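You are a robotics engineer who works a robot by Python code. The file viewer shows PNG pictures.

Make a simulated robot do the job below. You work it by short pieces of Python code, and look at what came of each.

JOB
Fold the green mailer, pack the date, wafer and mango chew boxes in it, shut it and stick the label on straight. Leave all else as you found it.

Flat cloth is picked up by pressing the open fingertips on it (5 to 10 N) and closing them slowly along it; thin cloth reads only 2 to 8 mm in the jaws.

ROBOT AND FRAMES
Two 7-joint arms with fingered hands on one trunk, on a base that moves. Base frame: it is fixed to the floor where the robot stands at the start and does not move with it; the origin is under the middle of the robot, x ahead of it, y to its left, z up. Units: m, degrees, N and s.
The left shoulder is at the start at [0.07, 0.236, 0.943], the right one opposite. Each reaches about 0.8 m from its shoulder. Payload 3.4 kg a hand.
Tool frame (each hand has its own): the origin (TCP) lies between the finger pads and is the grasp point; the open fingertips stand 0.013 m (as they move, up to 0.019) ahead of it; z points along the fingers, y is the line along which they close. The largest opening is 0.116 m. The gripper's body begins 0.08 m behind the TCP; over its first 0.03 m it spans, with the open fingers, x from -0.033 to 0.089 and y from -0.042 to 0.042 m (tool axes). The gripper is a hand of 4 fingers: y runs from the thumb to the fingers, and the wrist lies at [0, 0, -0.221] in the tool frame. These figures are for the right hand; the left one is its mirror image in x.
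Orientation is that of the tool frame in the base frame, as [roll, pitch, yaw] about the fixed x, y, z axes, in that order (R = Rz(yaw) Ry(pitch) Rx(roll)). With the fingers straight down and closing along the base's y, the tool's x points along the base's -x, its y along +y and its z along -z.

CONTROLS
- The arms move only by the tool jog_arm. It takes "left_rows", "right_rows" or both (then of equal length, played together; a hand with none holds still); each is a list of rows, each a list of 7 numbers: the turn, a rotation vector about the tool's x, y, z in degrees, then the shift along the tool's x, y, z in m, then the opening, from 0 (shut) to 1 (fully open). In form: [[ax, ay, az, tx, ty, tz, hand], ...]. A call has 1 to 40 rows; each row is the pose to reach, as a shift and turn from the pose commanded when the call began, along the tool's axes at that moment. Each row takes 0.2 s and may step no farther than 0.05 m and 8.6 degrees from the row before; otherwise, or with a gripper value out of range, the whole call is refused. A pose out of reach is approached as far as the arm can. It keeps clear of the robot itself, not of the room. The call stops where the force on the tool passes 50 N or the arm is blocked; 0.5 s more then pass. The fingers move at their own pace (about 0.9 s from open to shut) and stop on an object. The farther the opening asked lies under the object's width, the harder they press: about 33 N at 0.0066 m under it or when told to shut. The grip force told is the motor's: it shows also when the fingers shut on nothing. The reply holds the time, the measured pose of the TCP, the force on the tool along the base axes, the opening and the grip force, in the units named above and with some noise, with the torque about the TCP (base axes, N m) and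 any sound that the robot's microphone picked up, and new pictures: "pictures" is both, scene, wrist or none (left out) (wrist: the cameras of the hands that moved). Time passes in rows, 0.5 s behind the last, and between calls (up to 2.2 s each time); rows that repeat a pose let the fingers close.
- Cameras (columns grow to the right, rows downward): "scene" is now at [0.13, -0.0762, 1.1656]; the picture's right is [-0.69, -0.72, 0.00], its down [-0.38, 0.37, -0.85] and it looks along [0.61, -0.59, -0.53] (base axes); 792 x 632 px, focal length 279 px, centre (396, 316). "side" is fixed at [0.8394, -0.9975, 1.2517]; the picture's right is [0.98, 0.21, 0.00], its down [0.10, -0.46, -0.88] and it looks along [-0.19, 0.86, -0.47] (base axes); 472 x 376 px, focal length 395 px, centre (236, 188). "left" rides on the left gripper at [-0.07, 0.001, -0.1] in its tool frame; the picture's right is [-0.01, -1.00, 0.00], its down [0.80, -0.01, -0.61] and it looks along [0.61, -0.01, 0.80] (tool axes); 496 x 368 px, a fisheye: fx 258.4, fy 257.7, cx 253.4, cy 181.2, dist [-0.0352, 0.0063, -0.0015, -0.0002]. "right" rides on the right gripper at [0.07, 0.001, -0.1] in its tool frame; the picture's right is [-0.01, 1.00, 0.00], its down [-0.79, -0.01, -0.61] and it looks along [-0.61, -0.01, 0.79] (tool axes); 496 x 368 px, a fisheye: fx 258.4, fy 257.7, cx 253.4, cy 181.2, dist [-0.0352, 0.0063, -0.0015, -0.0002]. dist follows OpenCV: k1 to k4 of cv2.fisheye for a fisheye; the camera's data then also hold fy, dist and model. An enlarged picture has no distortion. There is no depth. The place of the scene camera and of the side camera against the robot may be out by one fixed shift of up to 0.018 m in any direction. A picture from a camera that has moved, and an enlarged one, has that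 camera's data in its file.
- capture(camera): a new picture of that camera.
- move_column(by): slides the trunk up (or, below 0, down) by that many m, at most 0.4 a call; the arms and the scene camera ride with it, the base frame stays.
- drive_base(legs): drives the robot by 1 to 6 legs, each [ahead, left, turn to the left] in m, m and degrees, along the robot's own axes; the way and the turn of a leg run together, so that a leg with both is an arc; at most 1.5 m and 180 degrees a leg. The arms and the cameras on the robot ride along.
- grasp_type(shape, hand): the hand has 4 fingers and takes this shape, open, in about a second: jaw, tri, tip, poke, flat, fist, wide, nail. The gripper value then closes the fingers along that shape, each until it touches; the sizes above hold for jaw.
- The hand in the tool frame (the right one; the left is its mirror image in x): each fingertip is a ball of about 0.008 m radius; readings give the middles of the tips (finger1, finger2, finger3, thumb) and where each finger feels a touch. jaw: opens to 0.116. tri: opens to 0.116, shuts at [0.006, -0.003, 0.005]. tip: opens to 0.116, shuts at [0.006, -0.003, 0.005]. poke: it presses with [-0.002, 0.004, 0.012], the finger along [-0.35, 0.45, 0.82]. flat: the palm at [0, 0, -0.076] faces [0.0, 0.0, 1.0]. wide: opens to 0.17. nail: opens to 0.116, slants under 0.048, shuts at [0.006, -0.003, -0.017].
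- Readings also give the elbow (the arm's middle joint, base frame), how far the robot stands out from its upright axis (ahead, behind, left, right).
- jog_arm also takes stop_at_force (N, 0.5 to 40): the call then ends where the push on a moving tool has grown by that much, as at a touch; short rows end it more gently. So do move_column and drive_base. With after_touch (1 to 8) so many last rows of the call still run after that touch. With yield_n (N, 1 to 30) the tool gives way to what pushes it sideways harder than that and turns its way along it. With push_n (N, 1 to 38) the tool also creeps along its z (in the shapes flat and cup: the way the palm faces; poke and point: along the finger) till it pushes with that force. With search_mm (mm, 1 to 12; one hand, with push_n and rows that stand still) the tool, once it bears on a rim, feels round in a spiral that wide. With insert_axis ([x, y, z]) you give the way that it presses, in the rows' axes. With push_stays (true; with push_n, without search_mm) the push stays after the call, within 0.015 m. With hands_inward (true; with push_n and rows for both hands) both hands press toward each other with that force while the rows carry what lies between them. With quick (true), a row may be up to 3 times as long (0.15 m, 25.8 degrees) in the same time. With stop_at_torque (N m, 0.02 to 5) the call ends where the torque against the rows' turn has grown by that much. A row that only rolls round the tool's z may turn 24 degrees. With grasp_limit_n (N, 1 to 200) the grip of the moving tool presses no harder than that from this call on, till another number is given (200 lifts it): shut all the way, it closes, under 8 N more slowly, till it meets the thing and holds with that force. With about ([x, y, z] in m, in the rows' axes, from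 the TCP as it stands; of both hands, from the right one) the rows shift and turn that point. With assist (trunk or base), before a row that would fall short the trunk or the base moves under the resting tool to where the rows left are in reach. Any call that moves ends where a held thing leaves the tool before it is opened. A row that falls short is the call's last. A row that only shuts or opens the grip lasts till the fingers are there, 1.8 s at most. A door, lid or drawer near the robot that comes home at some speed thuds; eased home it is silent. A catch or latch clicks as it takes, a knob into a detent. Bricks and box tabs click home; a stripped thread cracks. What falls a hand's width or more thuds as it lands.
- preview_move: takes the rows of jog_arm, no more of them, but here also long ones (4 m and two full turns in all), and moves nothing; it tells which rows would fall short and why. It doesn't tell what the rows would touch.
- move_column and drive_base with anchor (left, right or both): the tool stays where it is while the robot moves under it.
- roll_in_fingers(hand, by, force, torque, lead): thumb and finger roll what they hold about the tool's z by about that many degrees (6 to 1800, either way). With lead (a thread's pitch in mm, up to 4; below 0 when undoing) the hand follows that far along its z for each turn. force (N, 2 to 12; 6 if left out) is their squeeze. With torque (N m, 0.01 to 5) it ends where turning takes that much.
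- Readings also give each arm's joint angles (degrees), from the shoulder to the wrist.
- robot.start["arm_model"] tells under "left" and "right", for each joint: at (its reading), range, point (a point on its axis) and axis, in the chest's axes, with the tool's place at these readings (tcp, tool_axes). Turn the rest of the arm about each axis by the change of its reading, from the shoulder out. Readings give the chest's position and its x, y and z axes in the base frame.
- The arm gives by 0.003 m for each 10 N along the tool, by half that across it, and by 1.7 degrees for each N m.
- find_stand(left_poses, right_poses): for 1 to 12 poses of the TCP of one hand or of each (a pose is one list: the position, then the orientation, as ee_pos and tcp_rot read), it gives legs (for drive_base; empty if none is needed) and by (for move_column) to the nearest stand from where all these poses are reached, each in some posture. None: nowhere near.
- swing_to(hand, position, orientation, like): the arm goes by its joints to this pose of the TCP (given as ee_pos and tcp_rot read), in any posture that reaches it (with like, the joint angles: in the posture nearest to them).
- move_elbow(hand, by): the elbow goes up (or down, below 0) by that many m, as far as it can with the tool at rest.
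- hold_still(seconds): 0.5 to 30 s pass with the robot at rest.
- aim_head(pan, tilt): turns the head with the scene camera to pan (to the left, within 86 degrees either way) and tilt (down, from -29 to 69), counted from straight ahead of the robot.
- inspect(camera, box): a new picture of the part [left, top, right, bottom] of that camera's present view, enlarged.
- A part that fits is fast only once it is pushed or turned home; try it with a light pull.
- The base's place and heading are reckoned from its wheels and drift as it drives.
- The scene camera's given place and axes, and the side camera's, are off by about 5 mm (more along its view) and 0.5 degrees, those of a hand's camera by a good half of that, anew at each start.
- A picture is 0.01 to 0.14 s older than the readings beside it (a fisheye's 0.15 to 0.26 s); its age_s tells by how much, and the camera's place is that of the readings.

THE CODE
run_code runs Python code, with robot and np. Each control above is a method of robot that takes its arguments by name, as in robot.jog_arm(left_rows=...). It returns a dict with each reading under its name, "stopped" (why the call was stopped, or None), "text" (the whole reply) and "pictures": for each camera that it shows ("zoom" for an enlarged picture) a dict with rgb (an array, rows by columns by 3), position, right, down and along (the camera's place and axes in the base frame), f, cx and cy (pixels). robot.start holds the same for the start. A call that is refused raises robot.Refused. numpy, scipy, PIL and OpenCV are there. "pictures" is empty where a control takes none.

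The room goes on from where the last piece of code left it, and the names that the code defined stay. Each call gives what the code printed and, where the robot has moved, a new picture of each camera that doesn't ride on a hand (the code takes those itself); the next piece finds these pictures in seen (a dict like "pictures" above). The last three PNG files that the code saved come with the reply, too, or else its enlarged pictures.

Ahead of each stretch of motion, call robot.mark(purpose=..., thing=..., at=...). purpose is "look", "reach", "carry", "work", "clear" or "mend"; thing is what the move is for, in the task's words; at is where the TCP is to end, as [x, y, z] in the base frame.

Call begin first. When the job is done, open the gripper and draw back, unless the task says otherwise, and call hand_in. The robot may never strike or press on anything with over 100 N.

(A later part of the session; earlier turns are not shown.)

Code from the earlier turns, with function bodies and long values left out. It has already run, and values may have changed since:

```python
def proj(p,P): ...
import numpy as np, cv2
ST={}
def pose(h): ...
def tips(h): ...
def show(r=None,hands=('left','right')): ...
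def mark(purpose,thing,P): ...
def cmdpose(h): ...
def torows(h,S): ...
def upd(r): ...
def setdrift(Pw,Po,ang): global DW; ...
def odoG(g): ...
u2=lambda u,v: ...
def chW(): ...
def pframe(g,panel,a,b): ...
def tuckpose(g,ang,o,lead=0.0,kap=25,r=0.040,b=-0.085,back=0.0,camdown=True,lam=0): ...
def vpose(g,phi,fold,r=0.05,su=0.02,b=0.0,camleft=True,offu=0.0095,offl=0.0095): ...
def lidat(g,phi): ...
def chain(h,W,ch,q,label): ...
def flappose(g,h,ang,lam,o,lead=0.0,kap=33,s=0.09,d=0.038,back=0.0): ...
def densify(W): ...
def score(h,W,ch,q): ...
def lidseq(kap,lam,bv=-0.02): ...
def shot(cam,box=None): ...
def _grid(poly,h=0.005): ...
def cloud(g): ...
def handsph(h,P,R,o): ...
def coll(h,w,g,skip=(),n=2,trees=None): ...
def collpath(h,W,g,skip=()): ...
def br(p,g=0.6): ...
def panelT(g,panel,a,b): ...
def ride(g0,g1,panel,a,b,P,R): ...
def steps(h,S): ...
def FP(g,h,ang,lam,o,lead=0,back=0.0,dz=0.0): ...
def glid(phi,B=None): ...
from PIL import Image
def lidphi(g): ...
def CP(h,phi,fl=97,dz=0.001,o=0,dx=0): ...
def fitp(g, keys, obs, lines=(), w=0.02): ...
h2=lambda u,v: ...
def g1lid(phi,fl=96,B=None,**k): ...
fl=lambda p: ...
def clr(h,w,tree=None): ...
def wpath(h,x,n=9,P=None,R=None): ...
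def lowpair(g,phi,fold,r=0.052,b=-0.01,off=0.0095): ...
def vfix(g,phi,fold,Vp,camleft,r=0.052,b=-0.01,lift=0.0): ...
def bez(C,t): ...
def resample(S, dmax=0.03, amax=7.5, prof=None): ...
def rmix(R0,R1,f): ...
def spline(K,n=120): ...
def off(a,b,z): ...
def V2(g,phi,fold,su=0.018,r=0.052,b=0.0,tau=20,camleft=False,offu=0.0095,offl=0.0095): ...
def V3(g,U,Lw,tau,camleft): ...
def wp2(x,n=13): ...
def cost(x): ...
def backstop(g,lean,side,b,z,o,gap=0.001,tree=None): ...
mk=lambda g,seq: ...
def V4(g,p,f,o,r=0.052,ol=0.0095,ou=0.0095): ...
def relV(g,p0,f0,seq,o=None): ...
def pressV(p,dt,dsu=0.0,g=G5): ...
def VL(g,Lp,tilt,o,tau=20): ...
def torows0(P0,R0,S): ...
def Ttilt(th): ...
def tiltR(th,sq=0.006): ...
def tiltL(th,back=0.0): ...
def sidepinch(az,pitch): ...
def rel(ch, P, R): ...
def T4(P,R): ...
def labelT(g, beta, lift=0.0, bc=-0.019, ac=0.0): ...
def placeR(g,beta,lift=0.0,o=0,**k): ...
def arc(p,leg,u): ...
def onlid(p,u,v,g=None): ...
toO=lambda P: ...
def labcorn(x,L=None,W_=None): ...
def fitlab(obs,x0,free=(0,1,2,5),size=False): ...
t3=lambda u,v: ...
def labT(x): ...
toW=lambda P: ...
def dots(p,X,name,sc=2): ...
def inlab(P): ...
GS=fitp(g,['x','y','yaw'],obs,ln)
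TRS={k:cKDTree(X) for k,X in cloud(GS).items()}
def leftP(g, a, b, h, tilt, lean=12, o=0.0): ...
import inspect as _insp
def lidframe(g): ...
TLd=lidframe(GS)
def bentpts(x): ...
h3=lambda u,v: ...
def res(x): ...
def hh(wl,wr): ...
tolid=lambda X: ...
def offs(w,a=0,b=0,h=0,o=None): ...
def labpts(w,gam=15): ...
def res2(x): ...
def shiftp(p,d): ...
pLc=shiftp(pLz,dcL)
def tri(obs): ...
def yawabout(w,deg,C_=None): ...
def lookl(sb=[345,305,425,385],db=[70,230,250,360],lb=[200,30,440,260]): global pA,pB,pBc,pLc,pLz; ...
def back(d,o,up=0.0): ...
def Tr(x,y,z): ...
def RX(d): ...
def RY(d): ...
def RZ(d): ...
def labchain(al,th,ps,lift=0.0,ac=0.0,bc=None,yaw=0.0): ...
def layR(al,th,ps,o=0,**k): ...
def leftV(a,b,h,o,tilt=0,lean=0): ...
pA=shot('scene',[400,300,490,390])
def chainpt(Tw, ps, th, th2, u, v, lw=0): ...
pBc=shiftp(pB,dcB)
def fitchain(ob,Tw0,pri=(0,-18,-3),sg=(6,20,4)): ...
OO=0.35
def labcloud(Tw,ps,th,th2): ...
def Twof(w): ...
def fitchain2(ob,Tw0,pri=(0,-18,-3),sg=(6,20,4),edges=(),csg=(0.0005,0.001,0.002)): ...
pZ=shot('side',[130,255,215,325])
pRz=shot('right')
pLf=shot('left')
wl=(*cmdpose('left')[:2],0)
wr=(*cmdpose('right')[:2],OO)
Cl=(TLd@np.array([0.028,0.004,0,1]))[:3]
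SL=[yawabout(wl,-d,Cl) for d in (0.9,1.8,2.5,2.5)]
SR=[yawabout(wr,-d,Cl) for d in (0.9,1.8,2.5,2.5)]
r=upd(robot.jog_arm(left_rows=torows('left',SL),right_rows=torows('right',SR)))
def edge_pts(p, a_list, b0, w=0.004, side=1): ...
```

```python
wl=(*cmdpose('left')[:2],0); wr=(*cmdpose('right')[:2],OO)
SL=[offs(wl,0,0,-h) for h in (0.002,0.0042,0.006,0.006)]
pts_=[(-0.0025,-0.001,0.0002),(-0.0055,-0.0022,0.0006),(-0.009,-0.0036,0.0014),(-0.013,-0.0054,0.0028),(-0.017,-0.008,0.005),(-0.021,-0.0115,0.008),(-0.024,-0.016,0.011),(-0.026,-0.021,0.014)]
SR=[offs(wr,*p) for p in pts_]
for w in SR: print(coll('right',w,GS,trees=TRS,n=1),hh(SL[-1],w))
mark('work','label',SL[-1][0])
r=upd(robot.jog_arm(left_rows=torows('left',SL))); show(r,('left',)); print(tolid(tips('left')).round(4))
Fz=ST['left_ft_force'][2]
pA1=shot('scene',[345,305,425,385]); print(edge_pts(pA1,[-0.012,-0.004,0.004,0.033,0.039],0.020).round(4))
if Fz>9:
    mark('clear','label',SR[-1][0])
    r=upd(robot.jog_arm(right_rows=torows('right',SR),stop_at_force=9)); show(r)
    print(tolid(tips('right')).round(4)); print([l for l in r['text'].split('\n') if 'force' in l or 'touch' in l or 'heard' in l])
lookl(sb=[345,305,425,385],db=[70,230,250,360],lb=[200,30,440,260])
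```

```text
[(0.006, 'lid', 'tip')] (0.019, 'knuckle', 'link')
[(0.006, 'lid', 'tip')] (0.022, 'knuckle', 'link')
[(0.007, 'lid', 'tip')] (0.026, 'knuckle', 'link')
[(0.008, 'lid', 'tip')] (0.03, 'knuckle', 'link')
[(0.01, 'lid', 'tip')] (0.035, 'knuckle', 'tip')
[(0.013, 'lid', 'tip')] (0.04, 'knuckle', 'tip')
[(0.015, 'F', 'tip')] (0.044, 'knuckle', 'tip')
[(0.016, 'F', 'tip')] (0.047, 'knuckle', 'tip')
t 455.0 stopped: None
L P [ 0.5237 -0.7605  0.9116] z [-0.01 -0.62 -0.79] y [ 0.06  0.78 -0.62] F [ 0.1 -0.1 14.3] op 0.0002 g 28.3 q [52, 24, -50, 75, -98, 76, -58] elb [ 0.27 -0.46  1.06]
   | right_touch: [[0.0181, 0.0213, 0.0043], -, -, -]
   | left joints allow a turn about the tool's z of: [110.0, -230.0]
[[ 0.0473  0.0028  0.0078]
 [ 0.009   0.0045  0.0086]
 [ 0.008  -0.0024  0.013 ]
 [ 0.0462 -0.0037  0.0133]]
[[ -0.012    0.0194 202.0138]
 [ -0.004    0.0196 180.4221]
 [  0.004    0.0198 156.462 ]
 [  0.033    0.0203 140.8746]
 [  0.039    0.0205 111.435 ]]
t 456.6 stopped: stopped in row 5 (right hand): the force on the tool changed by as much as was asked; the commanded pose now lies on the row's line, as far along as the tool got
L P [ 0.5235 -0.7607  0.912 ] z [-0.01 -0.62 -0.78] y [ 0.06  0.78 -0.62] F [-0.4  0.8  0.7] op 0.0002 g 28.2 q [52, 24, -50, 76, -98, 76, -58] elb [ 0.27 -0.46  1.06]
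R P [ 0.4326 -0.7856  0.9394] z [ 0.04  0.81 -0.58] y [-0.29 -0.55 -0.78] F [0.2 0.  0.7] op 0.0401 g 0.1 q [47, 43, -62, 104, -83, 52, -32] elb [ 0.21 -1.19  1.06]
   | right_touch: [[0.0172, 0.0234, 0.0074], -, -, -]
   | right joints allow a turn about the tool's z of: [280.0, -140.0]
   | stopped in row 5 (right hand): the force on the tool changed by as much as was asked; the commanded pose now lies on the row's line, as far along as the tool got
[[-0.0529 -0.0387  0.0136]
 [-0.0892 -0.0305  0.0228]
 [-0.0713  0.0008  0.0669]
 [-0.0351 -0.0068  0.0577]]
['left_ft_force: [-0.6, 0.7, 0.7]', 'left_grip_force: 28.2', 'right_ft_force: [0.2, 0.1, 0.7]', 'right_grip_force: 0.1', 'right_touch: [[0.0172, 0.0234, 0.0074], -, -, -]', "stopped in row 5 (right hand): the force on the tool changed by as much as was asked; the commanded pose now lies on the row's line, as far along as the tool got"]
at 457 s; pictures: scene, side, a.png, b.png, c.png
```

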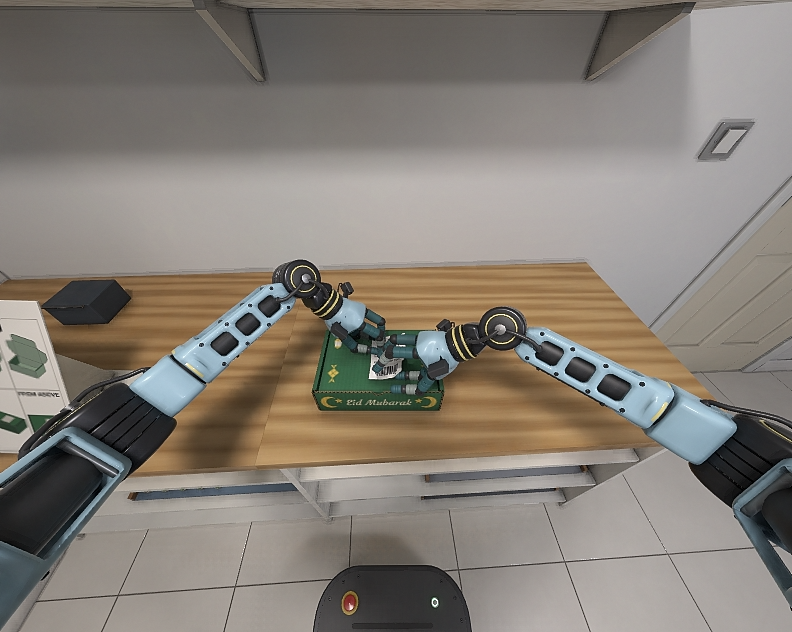

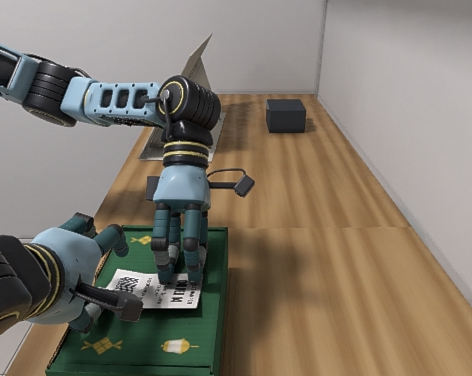

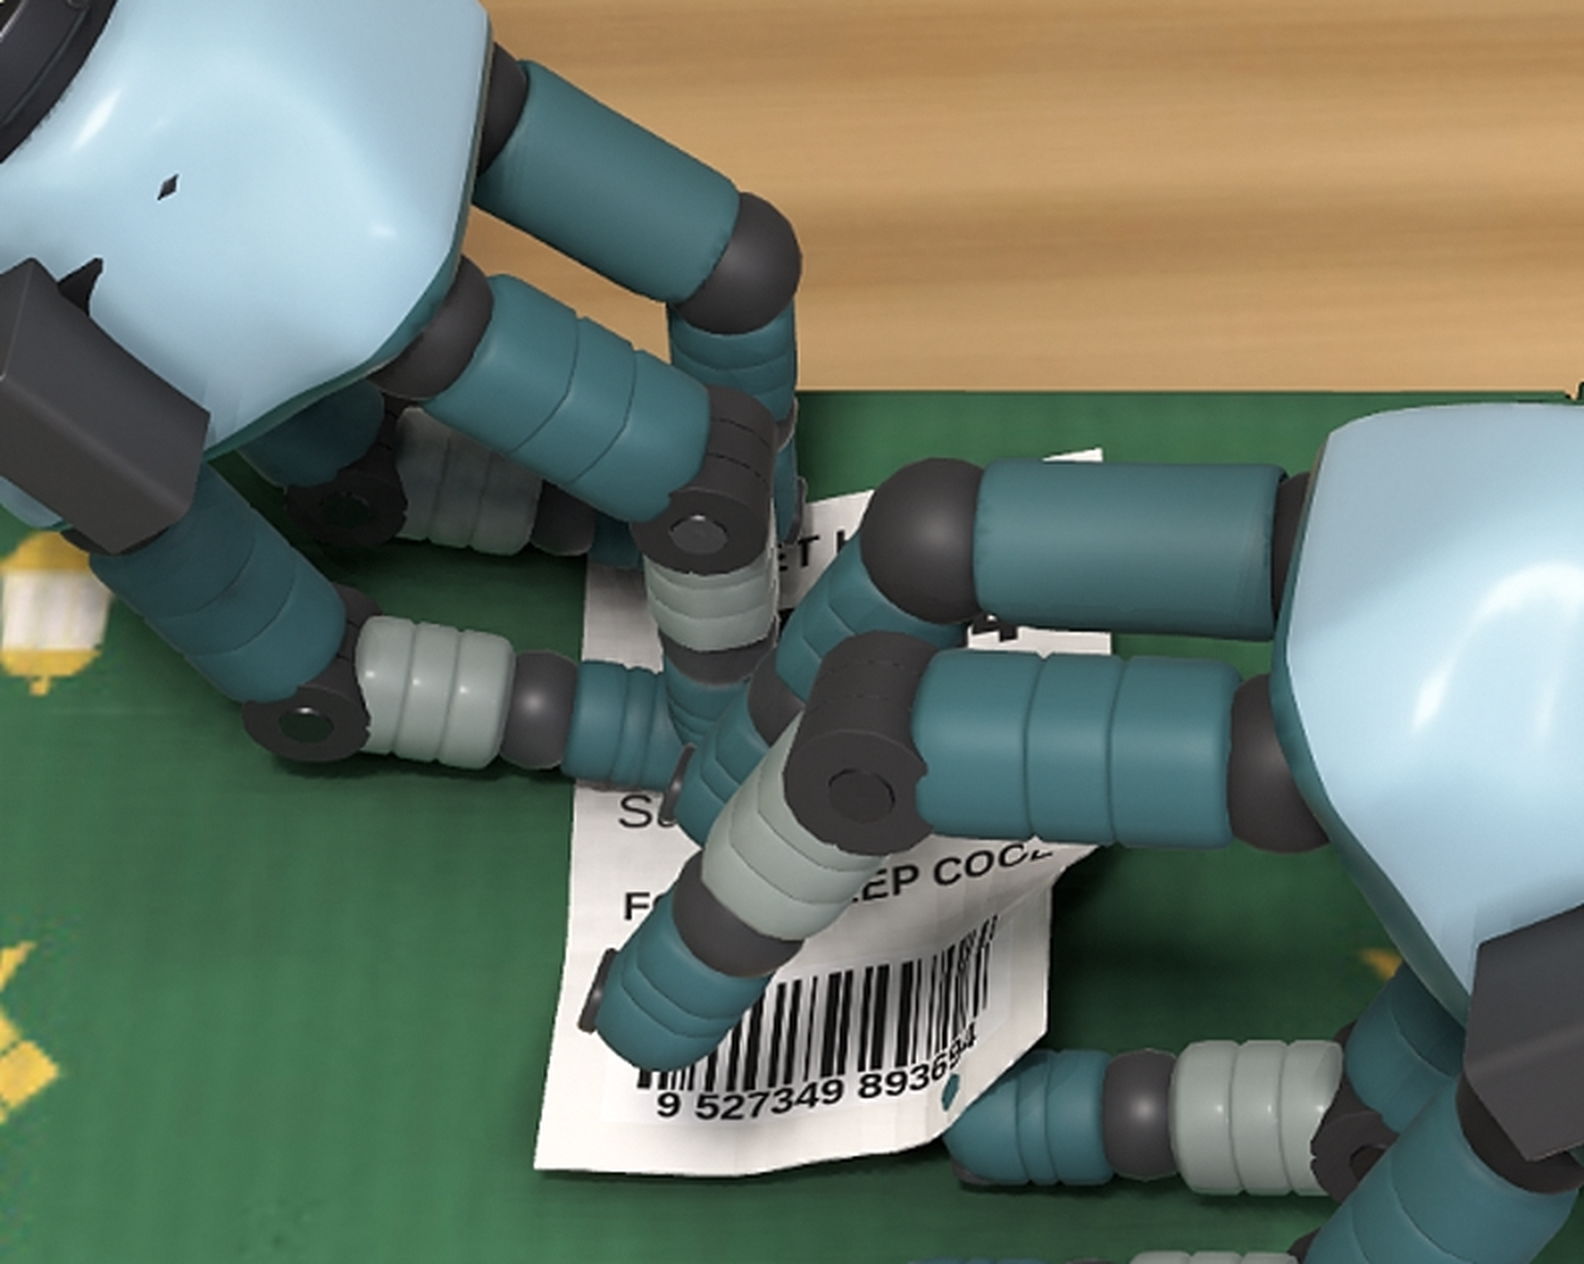

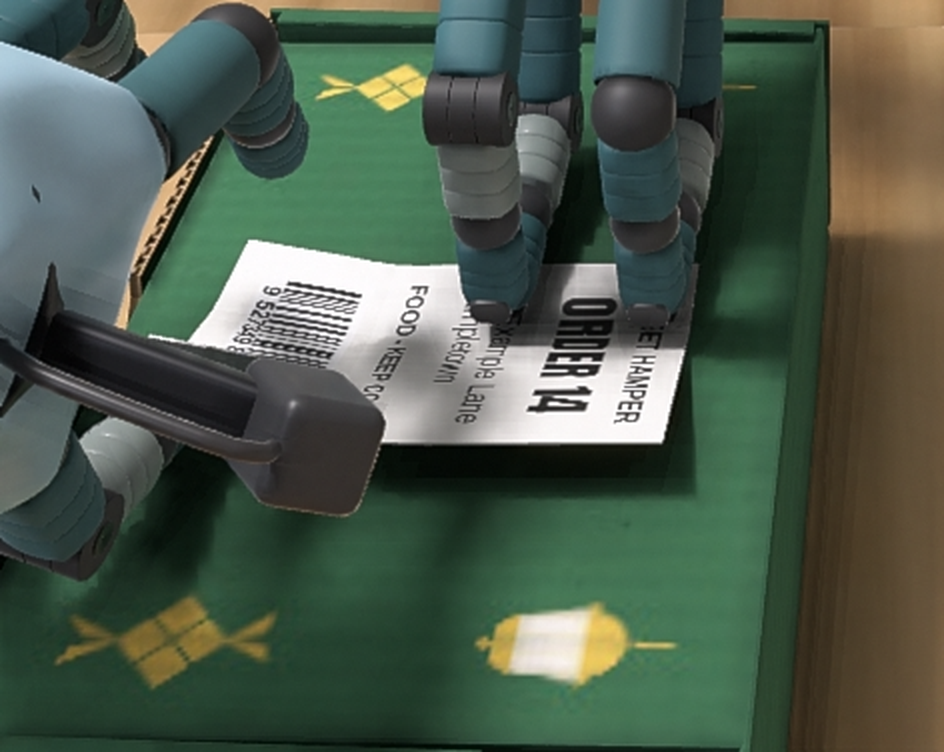

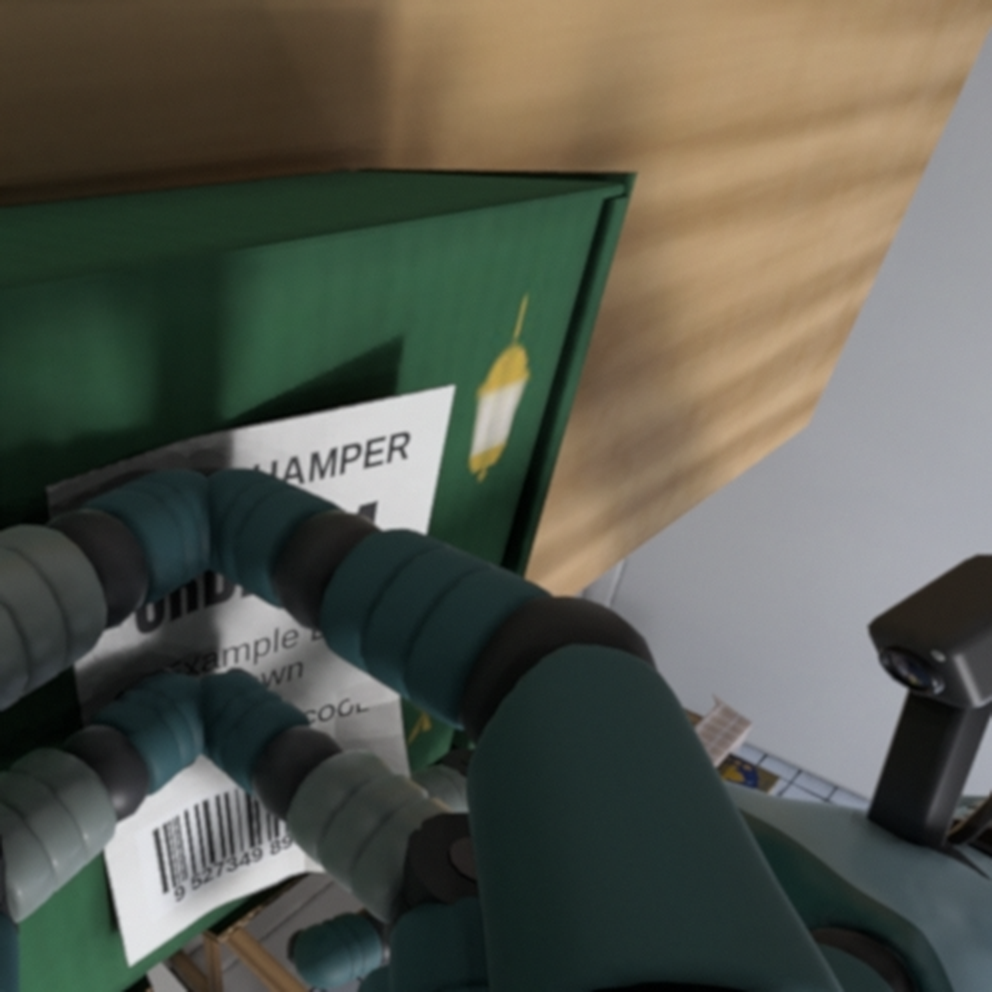

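```python
pZ=shot('scene',[383,362,413,392]); Image.fromarray(pZ['rgb']).resize((pZ['rgb'].shape[1]*2,pZ['rgb'].shape[0]*2),Image.LANCZOS).save('a.png')
pRz=shot('right',[250,70,380,200]); Image.fromarray(pRz['rgb']).resize((pRz['rgb'].shape[1]*3,pRz['rgb'].shape[0]*3),Image.LANCZOS).save('b.png')
pZ2=shot('side',[60,260,140,340]); Image.fromarray(pZ2['rgb']).resize((pZ2['rgb'].shape[1]*3,pZ2['rgb'].shape[0]*3),Image.LANCZOS).save('c.png')
print(edge_pts(pA,[-0.012,-0.008,-0.004,0,0.004,0.033,0.036,0.039,0.042,0.045],0.019).round(4))
print('tail-right',tri([(pA,h2(1101,449)),(pBc,h2(663,442)),(pLc,h2(455,385))]),'front-left',tri([(pA,h2(534,1168)),(pBc,h2(249,240)),(pLc,h2(129,966))]),'front-right',tri([(pA,h2(1046,1033)),(pBc,h2(149,335))]))
print(r['text'])
print(tolid(cmdpose('left')[0]).round(4),tolid(pose('left')[0]).round(4),tolid(cmdpose('right')[0]).round(4),tolid(pose('right')[0]).round(4))
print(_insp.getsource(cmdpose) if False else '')
```

```text
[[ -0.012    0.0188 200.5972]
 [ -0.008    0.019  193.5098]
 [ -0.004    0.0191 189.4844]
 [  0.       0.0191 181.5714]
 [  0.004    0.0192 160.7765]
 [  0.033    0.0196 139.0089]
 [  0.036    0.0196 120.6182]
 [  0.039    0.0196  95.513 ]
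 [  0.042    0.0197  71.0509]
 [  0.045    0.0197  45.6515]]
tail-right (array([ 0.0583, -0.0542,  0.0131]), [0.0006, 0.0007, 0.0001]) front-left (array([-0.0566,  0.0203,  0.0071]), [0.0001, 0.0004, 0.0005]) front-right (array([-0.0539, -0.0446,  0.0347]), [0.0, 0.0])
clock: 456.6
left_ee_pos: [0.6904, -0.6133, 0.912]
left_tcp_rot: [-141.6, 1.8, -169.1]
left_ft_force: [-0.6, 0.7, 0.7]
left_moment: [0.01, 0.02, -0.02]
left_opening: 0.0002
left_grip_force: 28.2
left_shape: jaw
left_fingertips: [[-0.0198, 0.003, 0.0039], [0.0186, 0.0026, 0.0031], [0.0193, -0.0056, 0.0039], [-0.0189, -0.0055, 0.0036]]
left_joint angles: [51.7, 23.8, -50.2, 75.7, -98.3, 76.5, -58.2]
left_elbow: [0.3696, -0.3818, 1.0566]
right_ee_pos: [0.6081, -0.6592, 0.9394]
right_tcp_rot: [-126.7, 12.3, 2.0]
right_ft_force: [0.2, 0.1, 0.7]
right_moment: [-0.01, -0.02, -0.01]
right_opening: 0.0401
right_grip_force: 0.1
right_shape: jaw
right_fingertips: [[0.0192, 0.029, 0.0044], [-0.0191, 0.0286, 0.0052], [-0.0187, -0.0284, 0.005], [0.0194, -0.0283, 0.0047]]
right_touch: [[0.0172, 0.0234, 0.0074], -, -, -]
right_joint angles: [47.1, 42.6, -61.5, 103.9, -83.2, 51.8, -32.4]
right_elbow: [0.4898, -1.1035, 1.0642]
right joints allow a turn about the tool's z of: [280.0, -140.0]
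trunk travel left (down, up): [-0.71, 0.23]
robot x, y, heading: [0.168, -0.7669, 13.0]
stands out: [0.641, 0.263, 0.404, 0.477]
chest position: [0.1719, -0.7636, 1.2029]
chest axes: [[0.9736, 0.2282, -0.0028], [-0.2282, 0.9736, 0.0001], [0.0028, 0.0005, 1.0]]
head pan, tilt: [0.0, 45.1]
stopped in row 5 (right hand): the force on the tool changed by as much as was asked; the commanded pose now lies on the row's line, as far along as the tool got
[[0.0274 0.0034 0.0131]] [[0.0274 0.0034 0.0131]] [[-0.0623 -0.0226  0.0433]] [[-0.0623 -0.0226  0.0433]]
at 457 s; pictures: a.png, b.png, c.png
```

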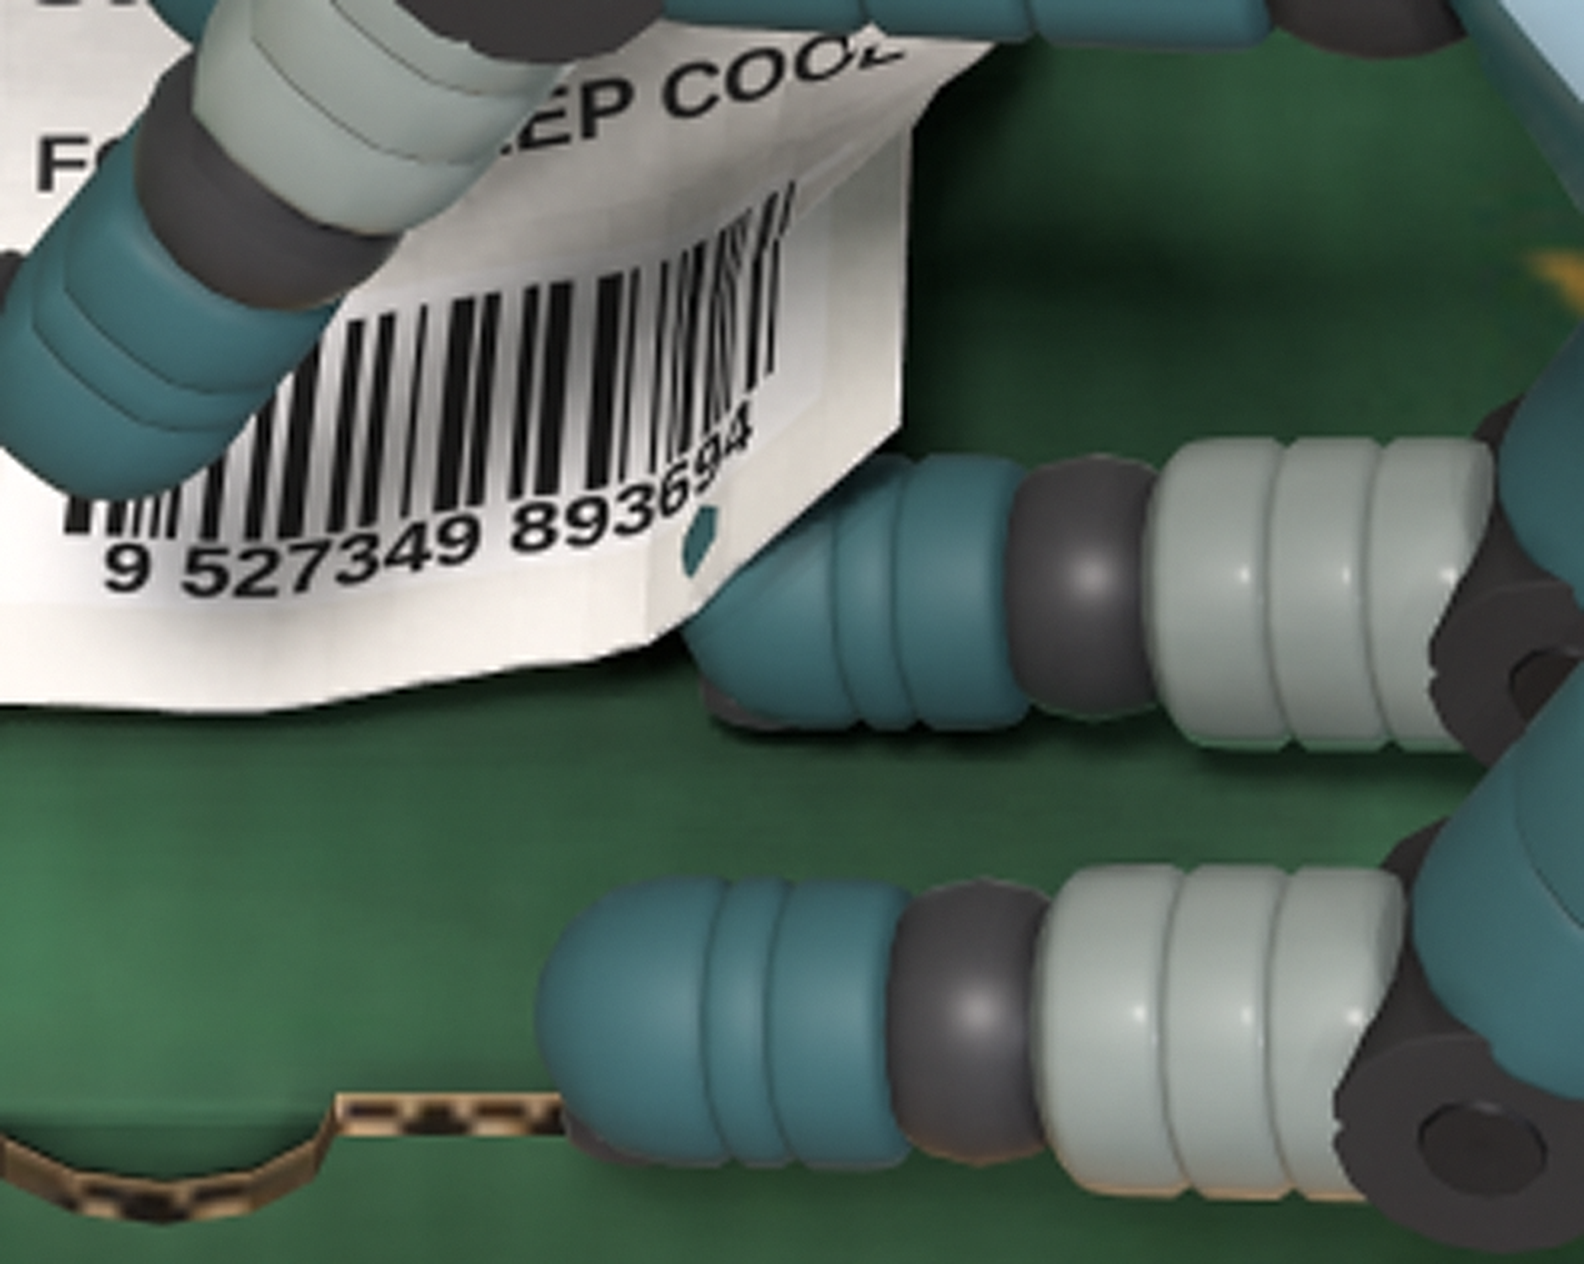

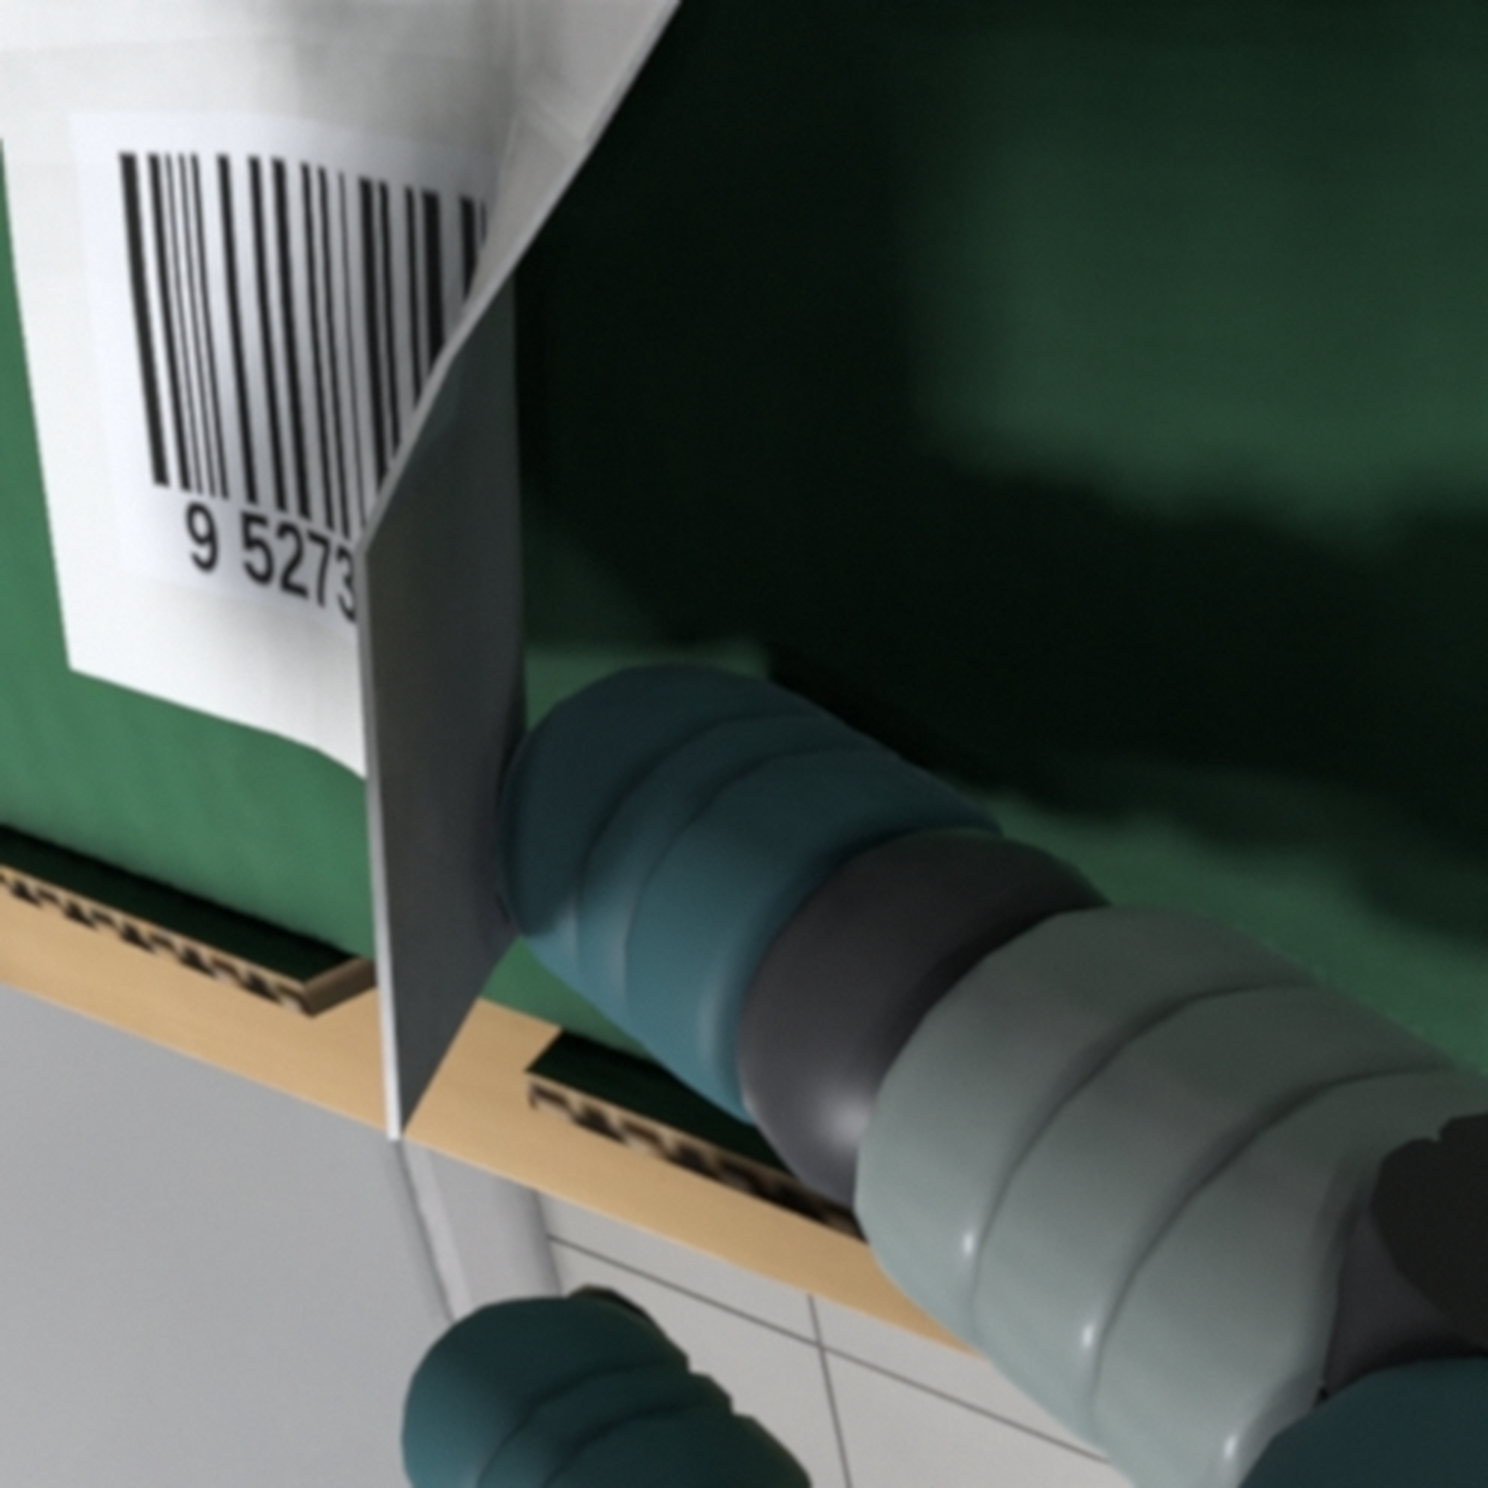

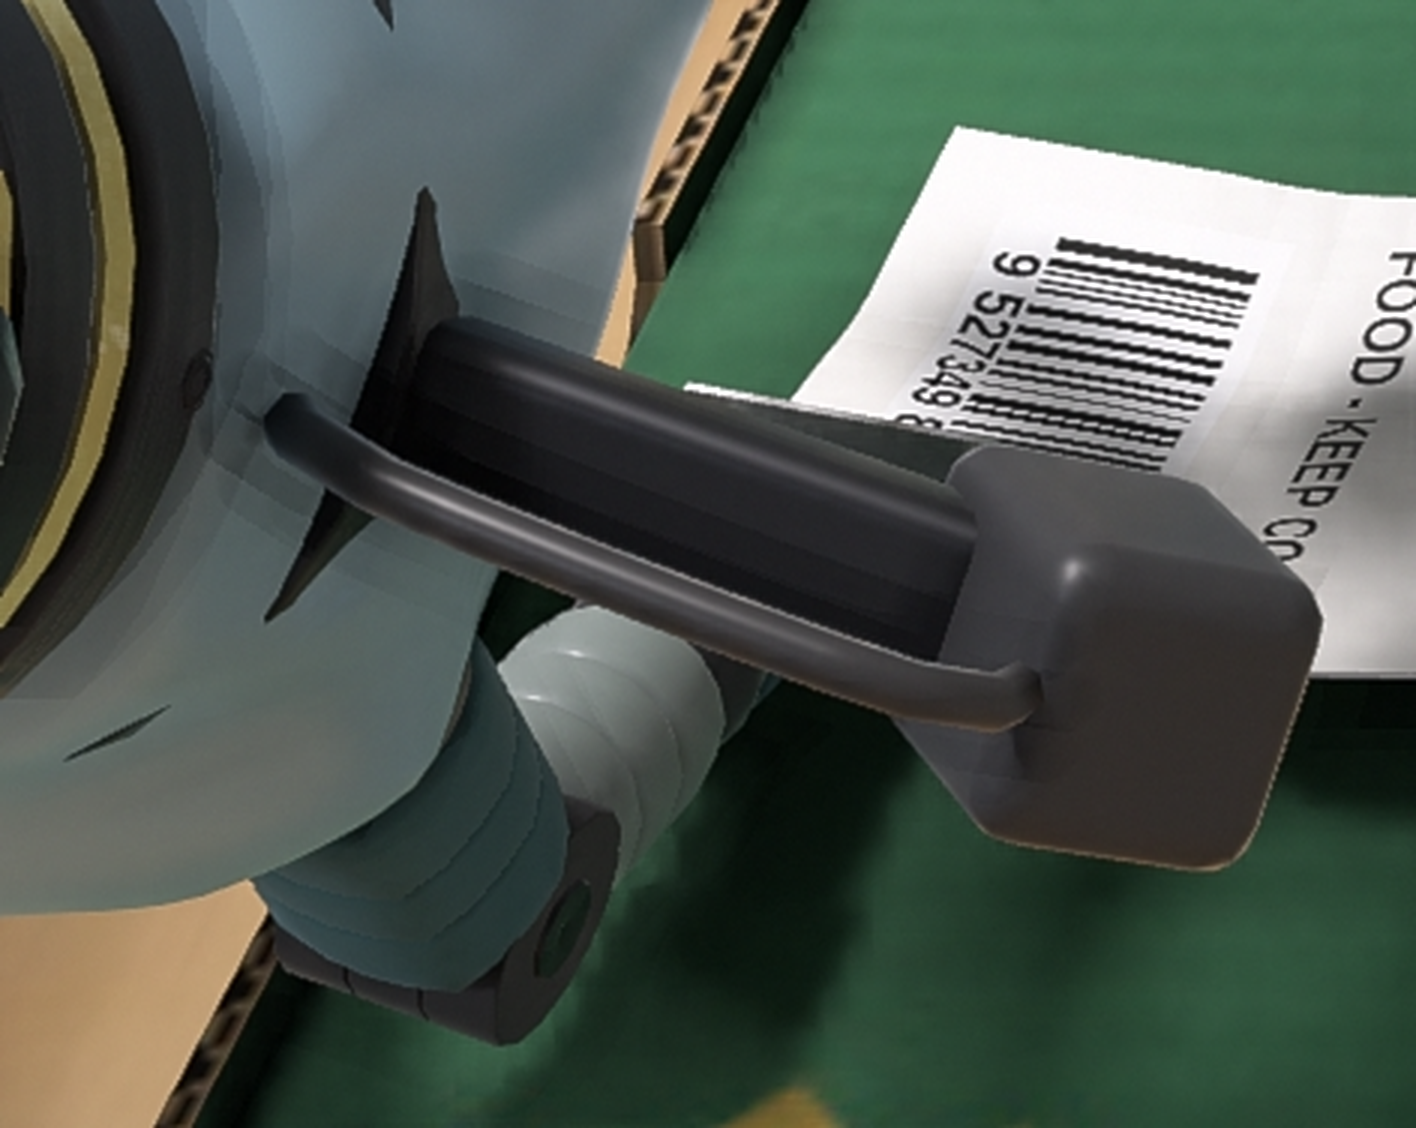

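```python
wl=(*cmdpose('left')[:2],0); wr=(*cmdpose('right')[:2],OO)
hs=[0.004,0.008,0.011,0.012]
pts_=[(-0.003,-0.0014,0),(-0.006,-0.0028,0.0003),(-0.0085,-0.004,0.0008),(-0.011,-0.0052,0.0014),(-0.0135,-0.0064,0.0022),(-0.016,-0.0076,0.0032),(-0.018,-0.0086,0.0042),(-0.018,-0.0086,0.0042)]
SL=[offs(wl,0,0,-h) for h in hs]+[offs(wl,0,0,-hs[-1])]*len(pts_)
SR=[wr]*len(hs)+[offs(wr,*p) for p in pts_]
print([coll('right',w,GS,trees=TRS,n=1) for w in SR[-4:]])
mark('mend','label',SR[-1][0])
r=upd(robot.jog_arm(left_rows=torows('left',SL),right_rows=torows('right',SR))); show(r)
print(tolid(tips('right')).round(4)); print(tolid(tips('left')).round(4)); print([l for l in r['text'].split('\n') if 'force' in l or 'touch' in l or 'heard' in l])
lookl(sb=[345,310,425,390],db=[70,230,250,360],lb=[200,30,440,260])
print(edge_pts(pA,[-0.012,-0.008,-0.004,0,0.004,0.033,0.036,0.039,0.042,0.045],0.018).round(4))
```

```text
[[(0.008, 'lid', 'tip')], [(0.009, 'lid', 'tip')], [(0.01, 'F', 'tip')], [(0.01, 'F', 'tip')]]
t 460.0 stopped: None
L P [ 0.5235 -0.7589  0.9097] z [-0.   -0.63 -0.78] y [ 0.06  0.78 -0.62] F [-3.2  2.5 22.9] op 0.0002 g 27.5 q [52, 24, -50, 74, -98, 76, -60] elb [ 0.27 -0.46  1.06]
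R P [ 0.4132 -0.7935  0.9412] z [ 0.04  0.81 -0.59] y [-0.3  -0.55 -0.78] F [-0.6 -0.2  0.6] op 0.039 g 0.0 q [46, 46, -61, 108, -83, 51, -31] elb [ 0.2  -1.2   1.07]
   | left joints allow a turn about the tool's z of: [110.0, -250.0]
   | right joints allow a turn about the tool's z of: [200.0, -140.0]
[[-0.0723 -0.0461  0.0163]
 [-0.1087 -0.0387  0.0254]
 [-0.0904 -0.0073  0.0693]
 [-0.0542 -0.0148  0.0599]]
[[ 0.0457  0.0035  0.0078]
 [ 0.0081  0.0058  0.0091]
 [ 0.0075 -0.003   0.011 ]
 [ 0.0453 -0.0033  0.0119]]
['left_ft_force: [-3.7, 1.7, 22.9]', 'left_grip_force: 27.5', 'right_ft_force: [-0.5, -0.3, 0.6]', 'right_grip_force: 0.0']
[[ -0.012    0.0186 186.563 ]
 [ -0.008    0.0186 194.4672]
 [ -0.004    0.0187 165.6336]
 [  0.       0.0188 184.8612]
 [  0.004    0.0188 176.9404]
 [  0.033    0.0192 131.9311]
 [  0.036    0.0191 114.6244]
 [  0.039    0.0193  83.5073]
 [  0.042    0.0192  54.4862]
 [  0.045    0.0193  34.0383]]
at 460 s; pictures: scene, side, a.png, b.png, c.png
```

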